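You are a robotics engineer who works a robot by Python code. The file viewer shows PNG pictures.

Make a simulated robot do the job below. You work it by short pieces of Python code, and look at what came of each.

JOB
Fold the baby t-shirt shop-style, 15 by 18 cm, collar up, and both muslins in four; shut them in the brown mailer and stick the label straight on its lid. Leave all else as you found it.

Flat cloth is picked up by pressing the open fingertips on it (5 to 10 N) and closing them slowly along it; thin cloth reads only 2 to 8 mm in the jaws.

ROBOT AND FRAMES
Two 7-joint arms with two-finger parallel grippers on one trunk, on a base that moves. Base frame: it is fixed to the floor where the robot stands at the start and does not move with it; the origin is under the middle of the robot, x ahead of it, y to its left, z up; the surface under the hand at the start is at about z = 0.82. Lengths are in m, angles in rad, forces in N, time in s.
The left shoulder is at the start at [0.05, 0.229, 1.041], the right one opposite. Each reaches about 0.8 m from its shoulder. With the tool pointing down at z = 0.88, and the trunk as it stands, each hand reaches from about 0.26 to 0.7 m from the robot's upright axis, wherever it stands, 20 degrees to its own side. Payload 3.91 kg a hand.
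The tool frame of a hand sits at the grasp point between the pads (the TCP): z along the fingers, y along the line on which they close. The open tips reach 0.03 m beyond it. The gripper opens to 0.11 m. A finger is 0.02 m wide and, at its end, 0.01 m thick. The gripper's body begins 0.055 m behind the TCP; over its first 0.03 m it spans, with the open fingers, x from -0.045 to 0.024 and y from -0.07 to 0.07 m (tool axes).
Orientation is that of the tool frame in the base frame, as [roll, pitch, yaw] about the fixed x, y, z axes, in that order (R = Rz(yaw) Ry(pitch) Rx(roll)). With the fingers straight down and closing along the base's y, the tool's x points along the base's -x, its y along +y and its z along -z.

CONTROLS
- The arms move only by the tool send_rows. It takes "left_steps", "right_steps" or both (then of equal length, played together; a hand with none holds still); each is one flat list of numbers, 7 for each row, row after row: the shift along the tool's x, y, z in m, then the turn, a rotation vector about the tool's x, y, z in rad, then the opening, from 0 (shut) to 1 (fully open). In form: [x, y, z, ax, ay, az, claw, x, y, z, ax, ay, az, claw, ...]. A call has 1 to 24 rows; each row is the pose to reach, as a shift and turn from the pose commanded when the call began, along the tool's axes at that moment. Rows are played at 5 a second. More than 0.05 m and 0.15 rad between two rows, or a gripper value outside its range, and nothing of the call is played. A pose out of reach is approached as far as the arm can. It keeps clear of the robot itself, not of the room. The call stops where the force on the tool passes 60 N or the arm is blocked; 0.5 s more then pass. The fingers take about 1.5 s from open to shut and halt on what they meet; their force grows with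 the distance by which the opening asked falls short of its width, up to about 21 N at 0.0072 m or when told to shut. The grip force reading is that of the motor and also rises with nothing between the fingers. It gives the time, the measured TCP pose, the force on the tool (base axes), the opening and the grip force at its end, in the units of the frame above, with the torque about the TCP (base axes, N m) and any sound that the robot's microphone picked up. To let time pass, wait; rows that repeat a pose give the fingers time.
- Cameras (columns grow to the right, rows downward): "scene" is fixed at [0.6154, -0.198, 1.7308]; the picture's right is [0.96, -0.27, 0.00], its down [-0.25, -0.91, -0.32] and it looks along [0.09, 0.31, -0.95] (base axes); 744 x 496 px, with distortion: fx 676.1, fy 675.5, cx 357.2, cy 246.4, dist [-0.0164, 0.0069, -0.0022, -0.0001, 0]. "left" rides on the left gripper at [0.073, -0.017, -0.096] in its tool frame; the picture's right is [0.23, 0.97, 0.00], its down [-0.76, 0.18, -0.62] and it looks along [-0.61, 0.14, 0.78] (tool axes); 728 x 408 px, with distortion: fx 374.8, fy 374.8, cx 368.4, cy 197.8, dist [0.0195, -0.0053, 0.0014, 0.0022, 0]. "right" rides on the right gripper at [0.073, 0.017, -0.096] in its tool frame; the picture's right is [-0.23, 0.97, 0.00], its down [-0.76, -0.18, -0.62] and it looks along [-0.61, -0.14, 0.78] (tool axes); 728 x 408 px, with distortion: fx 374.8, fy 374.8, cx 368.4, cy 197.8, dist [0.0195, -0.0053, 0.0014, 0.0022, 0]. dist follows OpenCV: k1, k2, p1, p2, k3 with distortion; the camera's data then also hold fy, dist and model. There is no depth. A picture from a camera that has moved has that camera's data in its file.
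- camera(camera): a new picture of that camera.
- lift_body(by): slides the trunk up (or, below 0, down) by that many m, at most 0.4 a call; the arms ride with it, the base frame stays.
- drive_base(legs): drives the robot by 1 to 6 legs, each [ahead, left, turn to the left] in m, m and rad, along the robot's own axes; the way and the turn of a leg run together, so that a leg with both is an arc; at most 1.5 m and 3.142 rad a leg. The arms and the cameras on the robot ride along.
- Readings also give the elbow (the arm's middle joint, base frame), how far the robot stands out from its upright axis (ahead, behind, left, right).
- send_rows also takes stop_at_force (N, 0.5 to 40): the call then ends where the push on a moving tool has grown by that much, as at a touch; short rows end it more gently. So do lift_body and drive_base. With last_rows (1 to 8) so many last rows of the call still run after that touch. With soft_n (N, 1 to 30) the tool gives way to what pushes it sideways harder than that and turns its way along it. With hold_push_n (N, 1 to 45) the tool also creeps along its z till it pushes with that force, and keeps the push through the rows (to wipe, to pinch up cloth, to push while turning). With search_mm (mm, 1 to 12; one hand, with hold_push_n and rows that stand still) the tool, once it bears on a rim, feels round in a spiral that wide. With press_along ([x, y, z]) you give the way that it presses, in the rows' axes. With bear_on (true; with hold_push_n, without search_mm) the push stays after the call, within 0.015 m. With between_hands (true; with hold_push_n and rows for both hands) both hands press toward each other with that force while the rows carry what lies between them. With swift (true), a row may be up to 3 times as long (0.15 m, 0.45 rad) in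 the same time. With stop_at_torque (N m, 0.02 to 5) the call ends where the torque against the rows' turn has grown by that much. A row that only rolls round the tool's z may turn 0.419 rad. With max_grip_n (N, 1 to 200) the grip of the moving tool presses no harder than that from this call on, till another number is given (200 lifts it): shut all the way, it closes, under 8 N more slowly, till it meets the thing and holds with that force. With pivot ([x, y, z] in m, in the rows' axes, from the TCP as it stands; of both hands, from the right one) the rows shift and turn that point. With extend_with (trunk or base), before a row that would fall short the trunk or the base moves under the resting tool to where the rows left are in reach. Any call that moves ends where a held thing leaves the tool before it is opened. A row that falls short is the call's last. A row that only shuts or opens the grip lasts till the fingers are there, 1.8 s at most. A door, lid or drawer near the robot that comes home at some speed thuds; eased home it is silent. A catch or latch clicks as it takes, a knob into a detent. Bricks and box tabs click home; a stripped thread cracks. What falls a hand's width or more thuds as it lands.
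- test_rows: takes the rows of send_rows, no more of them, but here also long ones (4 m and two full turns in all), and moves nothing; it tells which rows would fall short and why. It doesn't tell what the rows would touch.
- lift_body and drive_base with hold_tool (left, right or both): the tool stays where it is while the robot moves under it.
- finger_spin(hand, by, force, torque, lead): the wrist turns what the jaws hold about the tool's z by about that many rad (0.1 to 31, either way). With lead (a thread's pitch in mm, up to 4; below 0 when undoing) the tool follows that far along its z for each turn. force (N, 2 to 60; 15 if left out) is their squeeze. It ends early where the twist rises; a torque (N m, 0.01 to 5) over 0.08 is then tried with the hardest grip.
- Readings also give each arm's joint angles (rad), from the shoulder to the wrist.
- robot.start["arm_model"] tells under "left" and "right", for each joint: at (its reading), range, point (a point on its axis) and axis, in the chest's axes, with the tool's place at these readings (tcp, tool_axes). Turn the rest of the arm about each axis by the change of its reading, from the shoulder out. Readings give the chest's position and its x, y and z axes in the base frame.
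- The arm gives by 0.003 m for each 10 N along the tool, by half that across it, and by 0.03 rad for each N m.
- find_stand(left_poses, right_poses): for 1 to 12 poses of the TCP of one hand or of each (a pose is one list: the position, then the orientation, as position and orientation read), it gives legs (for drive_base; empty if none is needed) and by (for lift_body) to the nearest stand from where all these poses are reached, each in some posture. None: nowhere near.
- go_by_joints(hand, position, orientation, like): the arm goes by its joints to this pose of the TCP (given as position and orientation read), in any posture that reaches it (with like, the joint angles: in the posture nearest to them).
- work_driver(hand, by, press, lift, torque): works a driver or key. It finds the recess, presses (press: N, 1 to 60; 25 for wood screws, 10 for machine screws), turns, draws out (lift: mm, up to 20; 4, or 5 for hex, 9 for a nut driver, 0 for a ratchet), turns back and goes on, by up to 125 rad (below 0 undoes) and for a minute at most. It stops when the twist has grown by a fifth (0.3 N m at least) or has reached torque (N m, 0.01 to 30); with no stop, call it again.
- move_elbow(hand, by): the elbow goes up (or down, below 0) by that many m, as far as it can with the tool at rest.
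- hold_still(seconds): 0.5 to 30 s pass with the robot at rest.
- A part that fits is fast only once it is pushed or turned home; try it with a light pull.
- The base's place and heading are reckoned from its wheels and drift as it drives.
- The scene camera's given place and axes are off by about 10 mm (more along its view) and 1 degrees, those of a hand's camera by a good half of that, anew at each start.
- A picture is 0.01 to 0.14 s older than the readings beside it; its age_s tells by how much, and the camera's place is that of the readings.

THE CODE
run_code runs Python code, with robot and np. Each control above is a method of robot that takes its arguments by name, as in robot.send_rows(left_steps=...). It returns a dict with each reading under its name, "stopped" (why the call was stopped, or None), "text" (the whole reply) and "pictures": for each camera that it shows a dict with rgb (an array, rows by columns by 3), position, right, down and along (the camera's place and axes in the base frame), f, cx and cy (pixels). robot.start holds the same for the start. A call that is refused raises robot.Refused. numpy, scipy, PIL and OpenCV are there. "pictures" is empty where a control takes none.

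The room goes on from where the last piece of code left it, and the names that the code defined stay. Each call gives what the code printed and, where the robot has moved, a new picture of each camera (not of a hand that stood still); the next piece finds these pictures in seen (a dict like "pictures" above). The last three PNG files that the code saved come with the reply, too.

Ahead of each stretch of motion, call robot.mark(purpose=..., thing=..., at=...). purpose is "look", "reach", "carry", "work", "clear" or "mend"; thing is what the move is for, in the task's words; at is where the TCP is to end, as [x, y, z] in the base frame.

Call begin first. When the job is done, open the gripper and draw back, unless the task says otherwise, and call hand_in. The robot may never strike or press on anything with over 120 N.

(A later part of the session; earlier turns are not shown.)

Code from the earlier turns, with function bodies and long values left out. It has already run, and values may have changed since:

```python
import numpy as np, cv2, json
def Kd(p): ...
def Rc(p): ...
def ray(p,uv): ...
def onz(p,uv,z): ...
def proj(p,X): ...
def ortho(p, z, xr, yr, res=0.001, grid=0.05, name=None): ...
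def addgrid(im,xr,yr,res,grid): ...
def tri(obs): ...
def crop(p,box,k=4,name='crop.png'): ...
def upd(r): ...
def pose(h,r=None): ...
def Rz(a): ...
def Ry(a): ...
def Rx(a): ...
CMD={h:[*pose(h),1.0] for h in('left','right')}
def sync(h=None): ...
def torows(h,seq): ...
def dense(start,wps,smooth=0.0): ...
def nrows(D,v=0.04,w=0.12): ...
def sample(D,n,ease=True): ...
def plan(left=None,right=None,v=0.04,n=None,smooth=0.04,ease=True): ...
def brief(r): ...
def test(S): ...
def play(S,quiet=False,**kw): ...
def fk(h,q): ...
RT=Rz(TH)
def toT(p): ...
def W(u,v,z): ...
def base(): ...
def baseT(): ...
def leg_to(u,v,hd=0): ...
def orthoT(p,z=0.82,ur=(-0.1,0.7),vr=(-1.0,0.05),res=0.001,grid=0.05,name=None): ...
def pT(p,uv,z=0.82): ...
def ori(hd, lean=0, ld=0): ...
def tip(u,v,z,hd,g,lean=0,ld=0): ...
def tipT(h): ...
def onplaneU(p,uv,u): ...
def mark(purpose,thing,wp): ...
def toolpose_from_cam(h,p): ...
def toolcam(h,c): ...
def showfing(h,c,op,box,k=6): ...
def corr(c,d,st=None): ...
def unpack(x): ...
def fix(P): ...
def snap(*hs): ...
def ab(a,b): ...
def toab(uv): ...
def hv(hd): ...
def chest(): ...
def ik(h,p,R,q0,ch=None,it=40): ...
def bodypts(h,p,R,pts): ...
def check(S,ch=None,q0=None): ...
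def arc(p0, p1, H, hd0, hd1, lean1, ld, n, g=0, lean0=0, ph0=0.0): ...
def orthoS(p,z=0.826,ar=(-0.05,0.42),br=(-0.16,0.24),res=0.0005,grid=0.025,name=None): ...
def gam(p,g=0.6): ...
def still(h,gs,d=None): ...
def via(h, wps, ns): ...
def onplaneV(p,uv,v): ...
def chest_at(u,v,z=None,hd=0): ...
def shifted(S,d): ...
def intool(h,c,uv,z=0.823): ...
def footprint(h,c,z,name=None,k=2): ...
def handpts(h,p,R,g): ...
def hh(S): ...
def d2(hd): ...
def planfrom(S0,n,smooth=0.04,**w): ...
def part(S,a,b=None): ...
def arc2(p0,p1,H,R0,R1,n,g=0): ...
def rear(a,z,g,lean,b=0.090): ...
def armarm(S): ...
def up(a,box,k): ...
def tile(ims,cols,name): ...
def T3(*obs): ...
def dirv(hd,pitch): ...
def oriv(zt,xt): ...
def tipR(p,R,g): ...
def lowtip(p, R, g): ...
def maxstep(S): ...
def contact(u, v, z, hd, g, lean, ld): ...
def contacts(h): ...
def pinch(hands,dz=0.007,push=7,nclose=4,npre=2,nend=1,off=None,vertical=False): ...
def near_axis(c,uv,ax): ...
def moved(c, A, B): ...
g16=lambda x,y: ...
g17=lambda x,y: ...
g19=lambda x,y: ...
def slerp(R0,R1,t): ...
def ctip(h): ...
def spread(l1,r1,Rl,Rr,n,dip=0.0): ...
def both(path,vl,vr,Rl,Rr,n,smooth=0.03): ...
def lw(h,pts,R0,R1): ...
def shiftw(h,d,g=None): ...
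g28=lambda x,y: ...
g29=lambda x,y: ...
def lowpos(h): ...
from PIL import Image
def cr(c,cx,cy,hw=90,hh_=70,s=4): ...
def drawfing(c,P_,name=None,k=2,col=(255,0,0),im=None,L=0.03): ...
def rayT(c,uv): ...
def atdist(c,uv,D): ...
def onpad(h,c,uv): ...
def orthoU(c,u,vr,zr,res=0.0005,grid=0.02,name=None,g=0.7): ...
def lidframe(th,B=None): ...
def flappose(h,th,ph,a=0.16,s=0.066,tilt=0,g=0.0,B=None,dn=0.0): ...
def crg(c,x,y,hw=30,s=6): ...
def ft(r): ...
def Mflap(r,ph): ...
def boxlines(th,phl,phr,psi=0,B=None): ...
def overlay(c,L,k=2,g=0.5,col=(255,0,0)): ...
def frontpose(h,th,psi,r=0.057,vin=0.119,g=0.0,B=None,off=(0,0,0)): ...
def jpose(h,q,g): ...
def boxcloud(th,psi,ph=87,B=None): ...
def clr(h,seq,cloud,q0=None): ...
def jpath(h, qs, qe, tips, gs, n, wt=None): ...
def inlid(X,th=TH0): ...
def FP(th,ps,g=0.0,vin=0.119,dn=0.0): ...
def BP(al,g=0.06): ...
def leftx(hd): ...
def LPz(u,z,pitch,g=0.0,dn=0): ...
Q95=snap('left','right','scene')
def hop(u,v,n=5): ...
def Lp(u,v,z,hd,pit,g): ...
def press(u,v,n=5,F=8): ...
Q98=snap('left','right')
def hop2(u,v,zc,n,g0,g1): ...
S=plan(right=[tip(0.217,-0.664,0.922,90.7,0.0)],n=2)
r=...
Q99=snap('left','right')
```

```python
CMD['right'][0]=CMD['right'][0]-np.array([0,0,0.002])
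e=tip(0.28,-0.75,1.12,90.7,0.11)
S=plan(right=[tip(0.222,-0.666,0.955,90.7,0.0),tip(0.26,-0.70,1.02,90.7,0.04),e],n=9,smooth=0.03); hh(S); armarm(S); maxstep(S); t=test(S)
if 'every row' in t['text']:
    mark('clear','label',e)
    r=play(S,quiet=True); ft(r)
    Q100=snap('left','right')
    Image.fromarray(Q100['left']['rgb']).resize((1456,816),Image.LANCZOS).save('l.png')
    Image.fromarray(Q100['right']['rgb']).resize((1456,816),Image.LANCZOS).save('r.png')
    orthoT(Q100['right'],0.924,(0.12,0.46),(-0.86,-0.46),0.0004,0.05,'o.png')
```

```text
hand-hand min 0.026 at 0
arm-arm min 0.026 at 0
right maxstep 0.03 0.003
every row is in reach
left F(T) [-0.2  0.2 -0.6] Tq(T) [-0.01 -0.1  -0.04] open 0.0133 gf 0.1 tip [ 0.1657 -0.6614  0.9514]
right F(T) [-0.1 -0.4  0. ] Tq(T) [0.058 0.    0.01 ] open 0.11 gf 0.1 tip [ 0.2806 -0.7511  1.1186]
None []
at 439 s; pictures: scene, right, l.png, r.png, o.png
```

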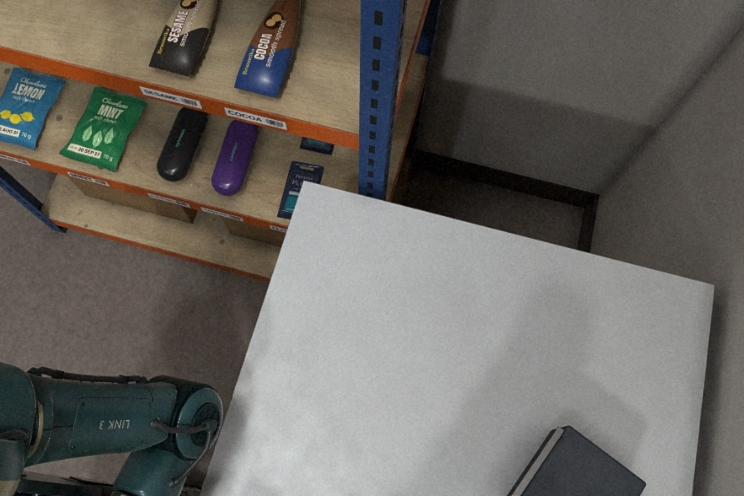

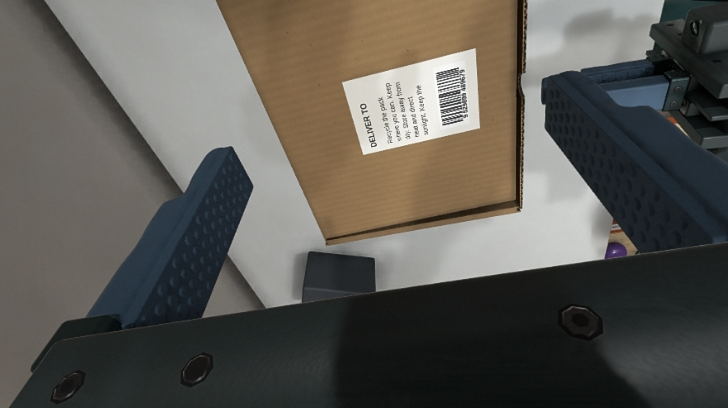

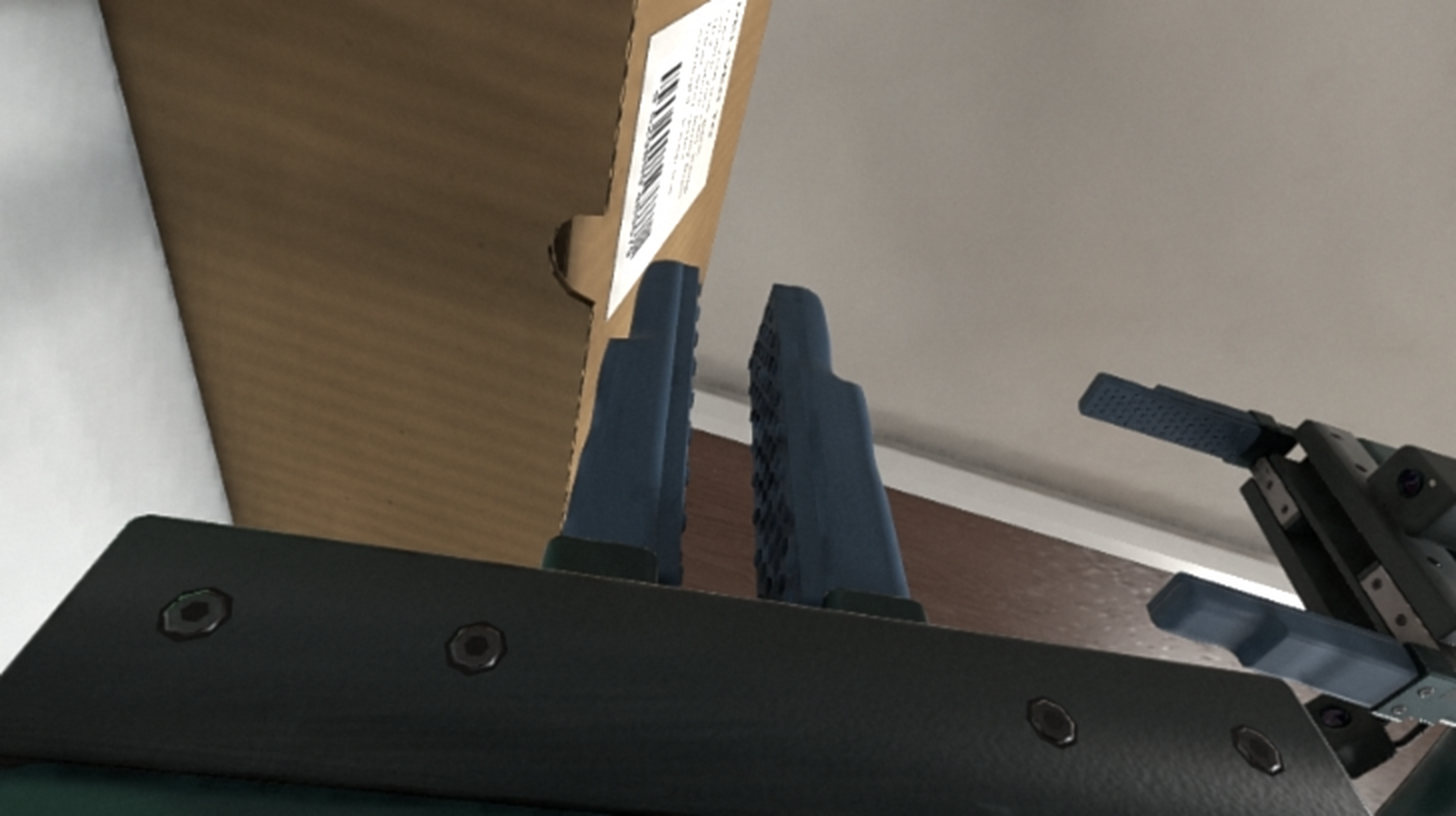

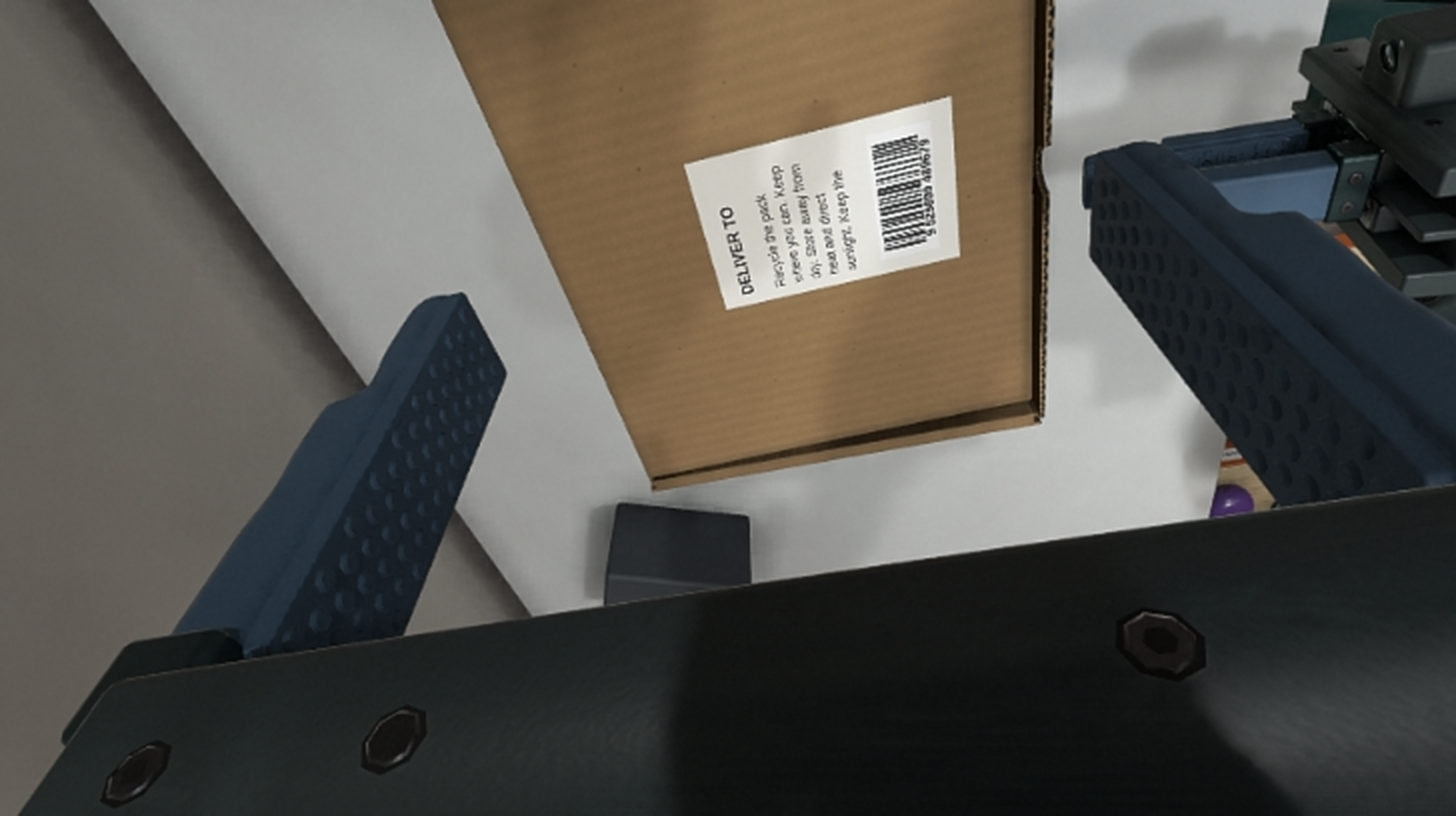

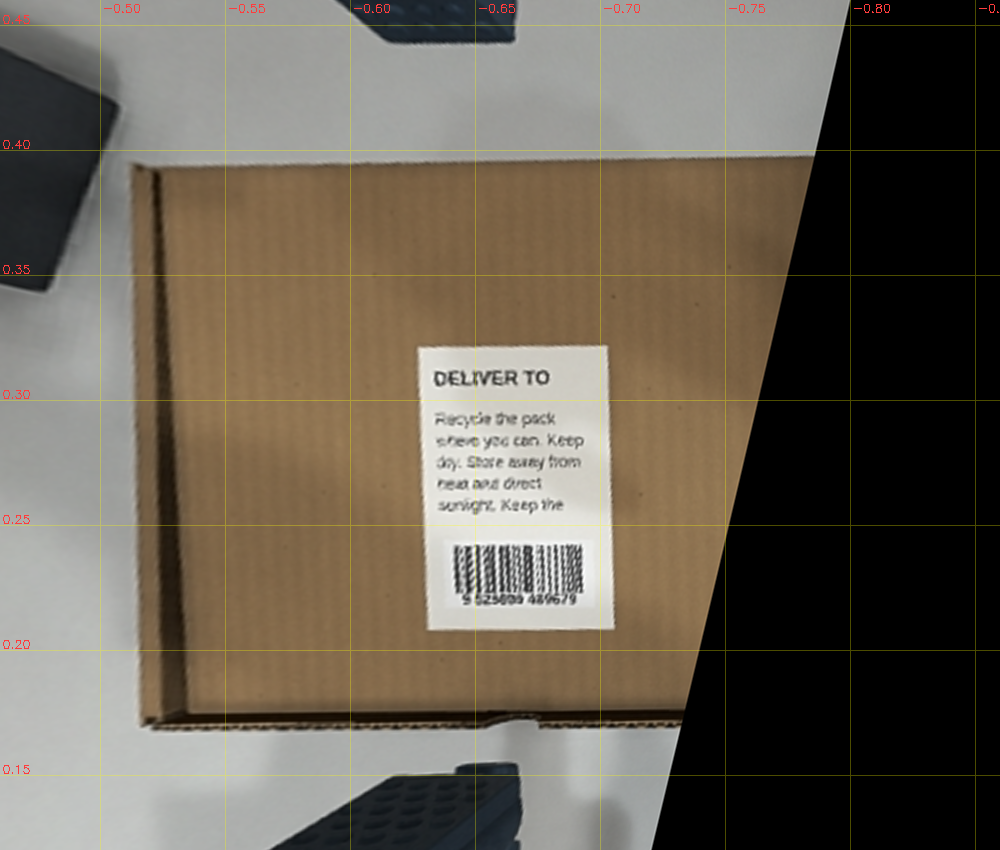

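```python
def T_(uv,z=0.924): return pT(Q100['right'],np.array(uv)/2,z)
A,B,C,D=T_((684,163),0.926),T_((727,310),0.926),T_((960,256),0.922),T_((951,96),0.922)
ang=lambda a,b: np.degrees(np.arctan2((b-a)[1],(b-a)[0]))
print('label',A,B,C,D,'long',ang(D,A),ang(C,B),'short',ang(A,B)-90,ang(D,C)-90)
print('box back',ang(T_((433,0),0.929),T_((652,484),0.929))-90,'side',ang(T_((1041,422),0.929),T_((653,490),0.929)))
for k,w in {'up':[Lp(0.165,-0.662,1.07,0.7,10,0.11)],'up2':[Lp(0.165,-0.68,1.07,-10,10,0.11)],'up3':[Lp(0.15,-0.72,1.07,-25,8,0.11)],'up4':[Lp(0.13,-0.74,1.06,-35,5,0.11)]}.items():
    SL=plan(left=w,n=8); print(k); t=test(SL); hh(SL); armarm(SL)
```

```text
label [ 0.3211 -0.7037  0.926 ] [ 0.3204 -0.6275  0.926 ] [ 0.2073 -0.6294  0.922 ] [ 0.2078 -0.7044  0.922 ] long 0.35398530766961783 0.9624380365678153 short 0.5263243768724664 0.3819662047290251
box back 0.8710203822740965 side 0.9587272649713431
up
left hand would fall short: row 2, 3, 4, 5, 6, 7, 8 (row 2: the arm would meet the robot's body; short by 0.008 m and 0.0 rad; the last pose is in reach with the trunk moved by -0.25 m; with extend_with the robot looks for a place from which the rows are in reach)
hand-hand min 0.079 at 7
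arm-arm min 0.079 at 7
up2
left hand would fall short: row 2, 3, 4, 5, 6, 7, 8 (row 2: the arm would meet the robot's body; short by 0.008 m and 0.017 rad; the last pose is in reach with the trunk moved by -0.25 m; with extend_with the robot looks for a place from which the rows are in reach)
hand-hand min 0.064 at 7
arm-arm min 0.064 at 7
up3
left hand would fall short: row 2, 3, 4, 5, 6, 7, 8 (row 2: the arm would meet the robot's body; short by 0.009 m and 0.035 rad; the last pose is in reach with the trunk moved by -0.25 m; with extend_with the robot looks for a place from which the rows are in reach)
hand-hand min 0.052 at 7
arm-arm min 0.052 at 7
up4
left hand would fall short: row 2, 3, 4, 5, 6, 7, 8 (row 2: the arm would meet the robot's body; short by 0.008 m and 0.035 rad; the last pose is in reach with the trunk moved by -0.25 m; with extend_with the robot looks for a place from which the rows are in reach)
hand-hand min 0.069 at 6
arm-arm min 0.069 at 6
at 439 s; pictures: scene
```

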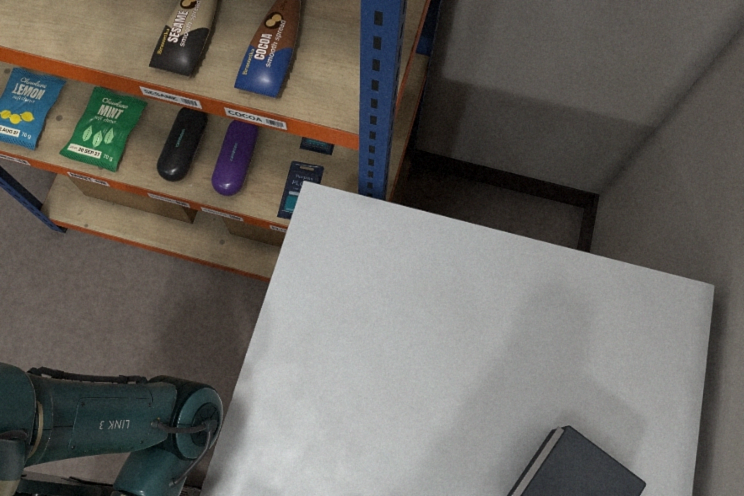

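```python
print('start base in T',toT(np.array([0,0,0.])), 'now',toT(np.array([0.1318,-0.2555,0])), 'start heading in T',np.degrees(np.arctan2(*(RT.T@np.array([1,0,0]))[1::-1])))
print('scene cam',toT(Q95['scene']['position']))
```

```text
start base in T [-0.441  -0.5266  0.    ] now [-0.1959 -0.6769  0.    ] start heading in T 31.2
scene cam [ 0.1882 -0.3755  1.7314]
at 439 s; pictures: none, as the robot has not moved
```

```python
pl=pose('left')[0]+RT@np.array([-0.12,0,0])
robot.mark(purpose='clear',thing='brown mailer',at=[float(x) for x in pl])
r=upd(robot.drive_base(legs=[[-0.12,0,0]])); sync(); ft(r)
if not r['stopped']:
    c=CMD['left']; r=play({'left':[(c[0],c[1],1.0)]},quiet=True); ft(r)
Q101=snap('left','right','scene')
Image.fromarray(Q101['left']['rgb']).resize((1456,816),Image.LANCZOS).save('l.png')
Image.fromarray(Q101['right']['rgb']).resize((1456,816),Image.LANCZOS).save('r.png')
Image.fromarray(np.hstack([robot.start['pictures']['scene']['rgb'],Q101['scene']['rgb']])).save('s.png')
```

```text
left F(T) [-0.4  0.  -0.6] Tq(T) [-0.007 -0.086  0.   ] open 0.0133 gf 0.0 tip [ 0.0461 -0.6612  0.9513]
right F(T) [-0.2 -0.5 -0.1] Tq(T) [ 0.052 -0.027  0.01 ] open 0.11 gf 0.1 tip [ 0.161  -0.7501  1.1183]
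None []
left F(T) [-0.4  0.1 -0.7] Tq(T) [-0.005 -0.108 -0.02 ] open 0.11 gf 0.1 tip [ 0.0454 -0.6613  0.9513]
right F(T) [-0.3 -0.7 -0.2] Tq(T) [ 0.088 -0.029  0.01 ] open 0.11 gf 0.0 tip [ 0.1604 -0.75    1.1185]
None []
at 443 s; pictures: scene, right, left, l.png, r.png, s.png
```

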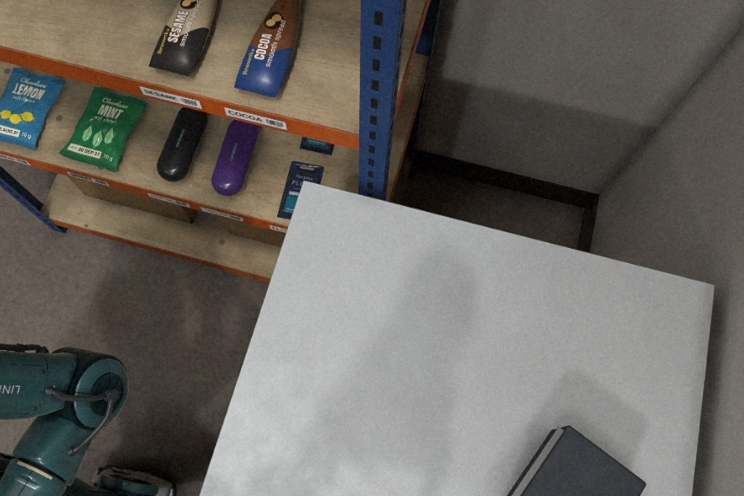

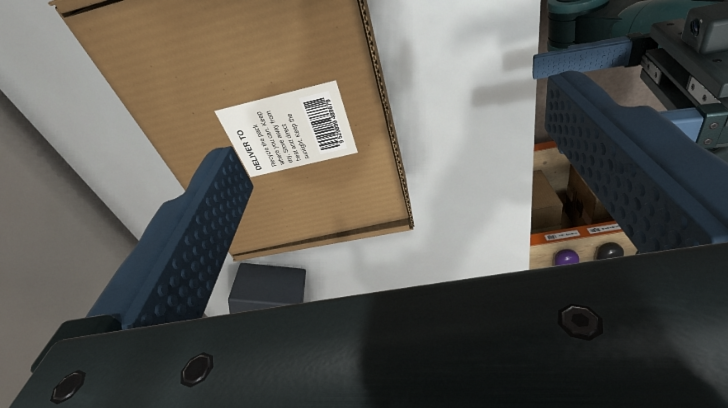

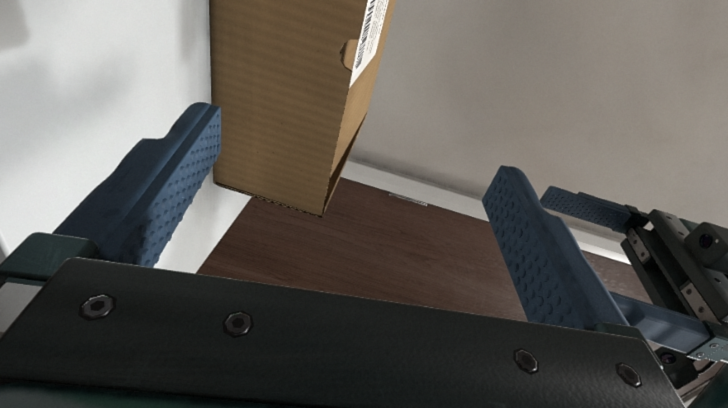

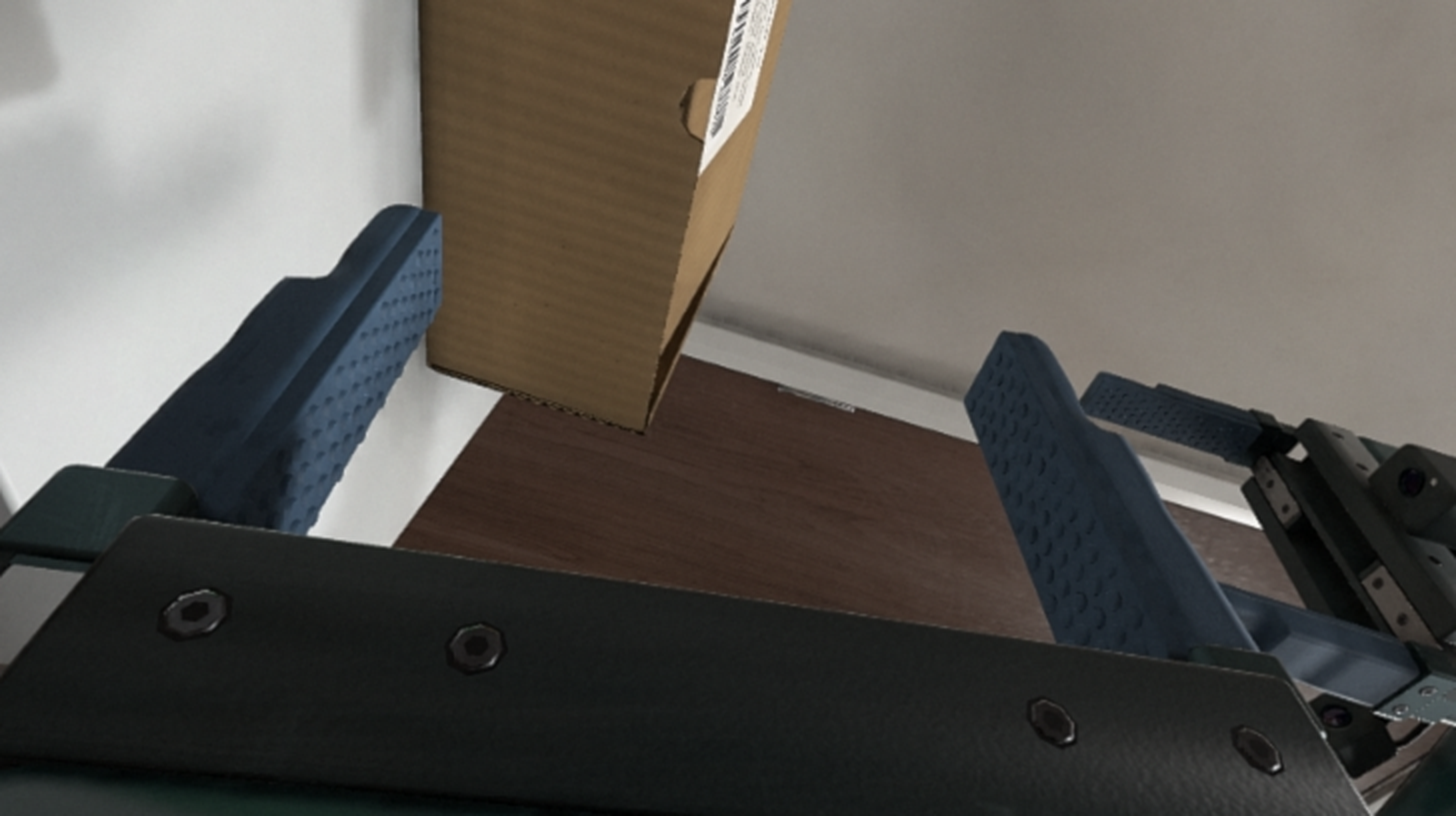

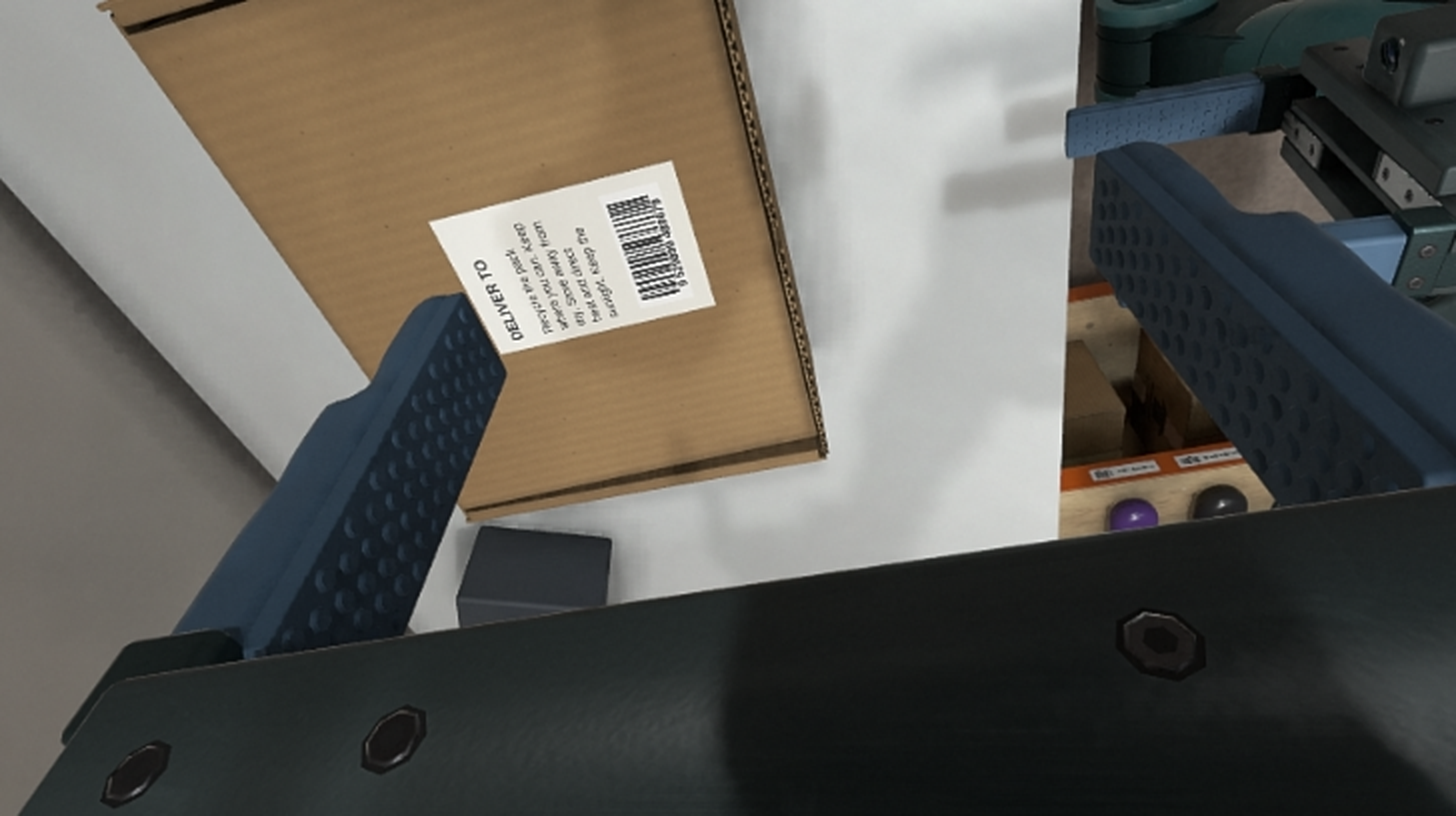

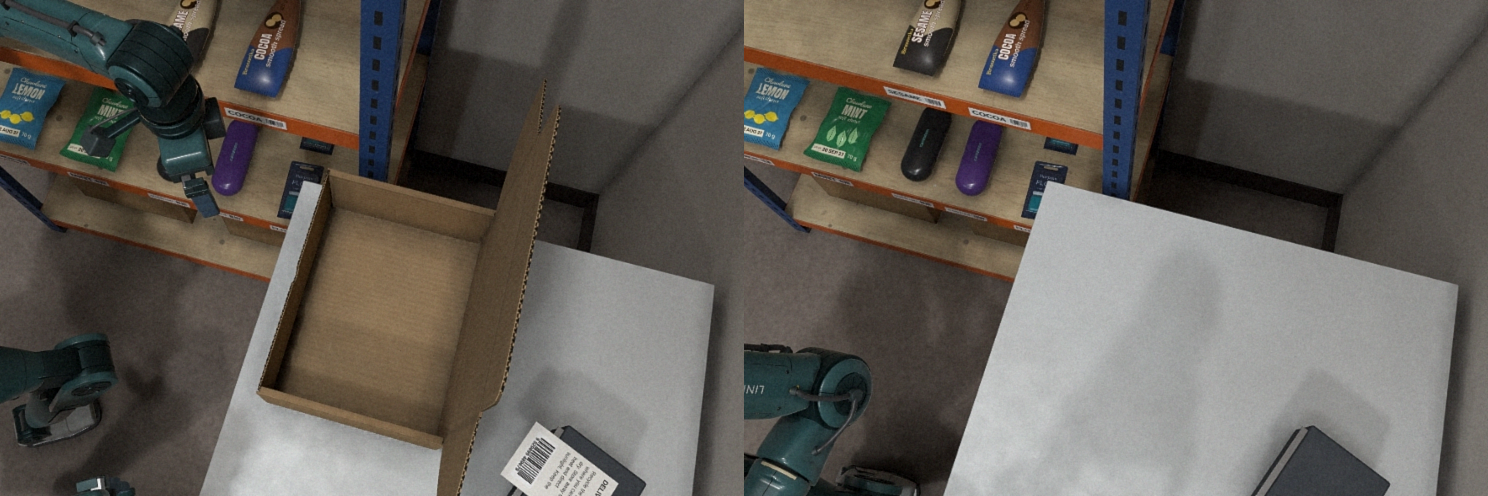

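Request:
hand_in()

```text
Handed in.
```

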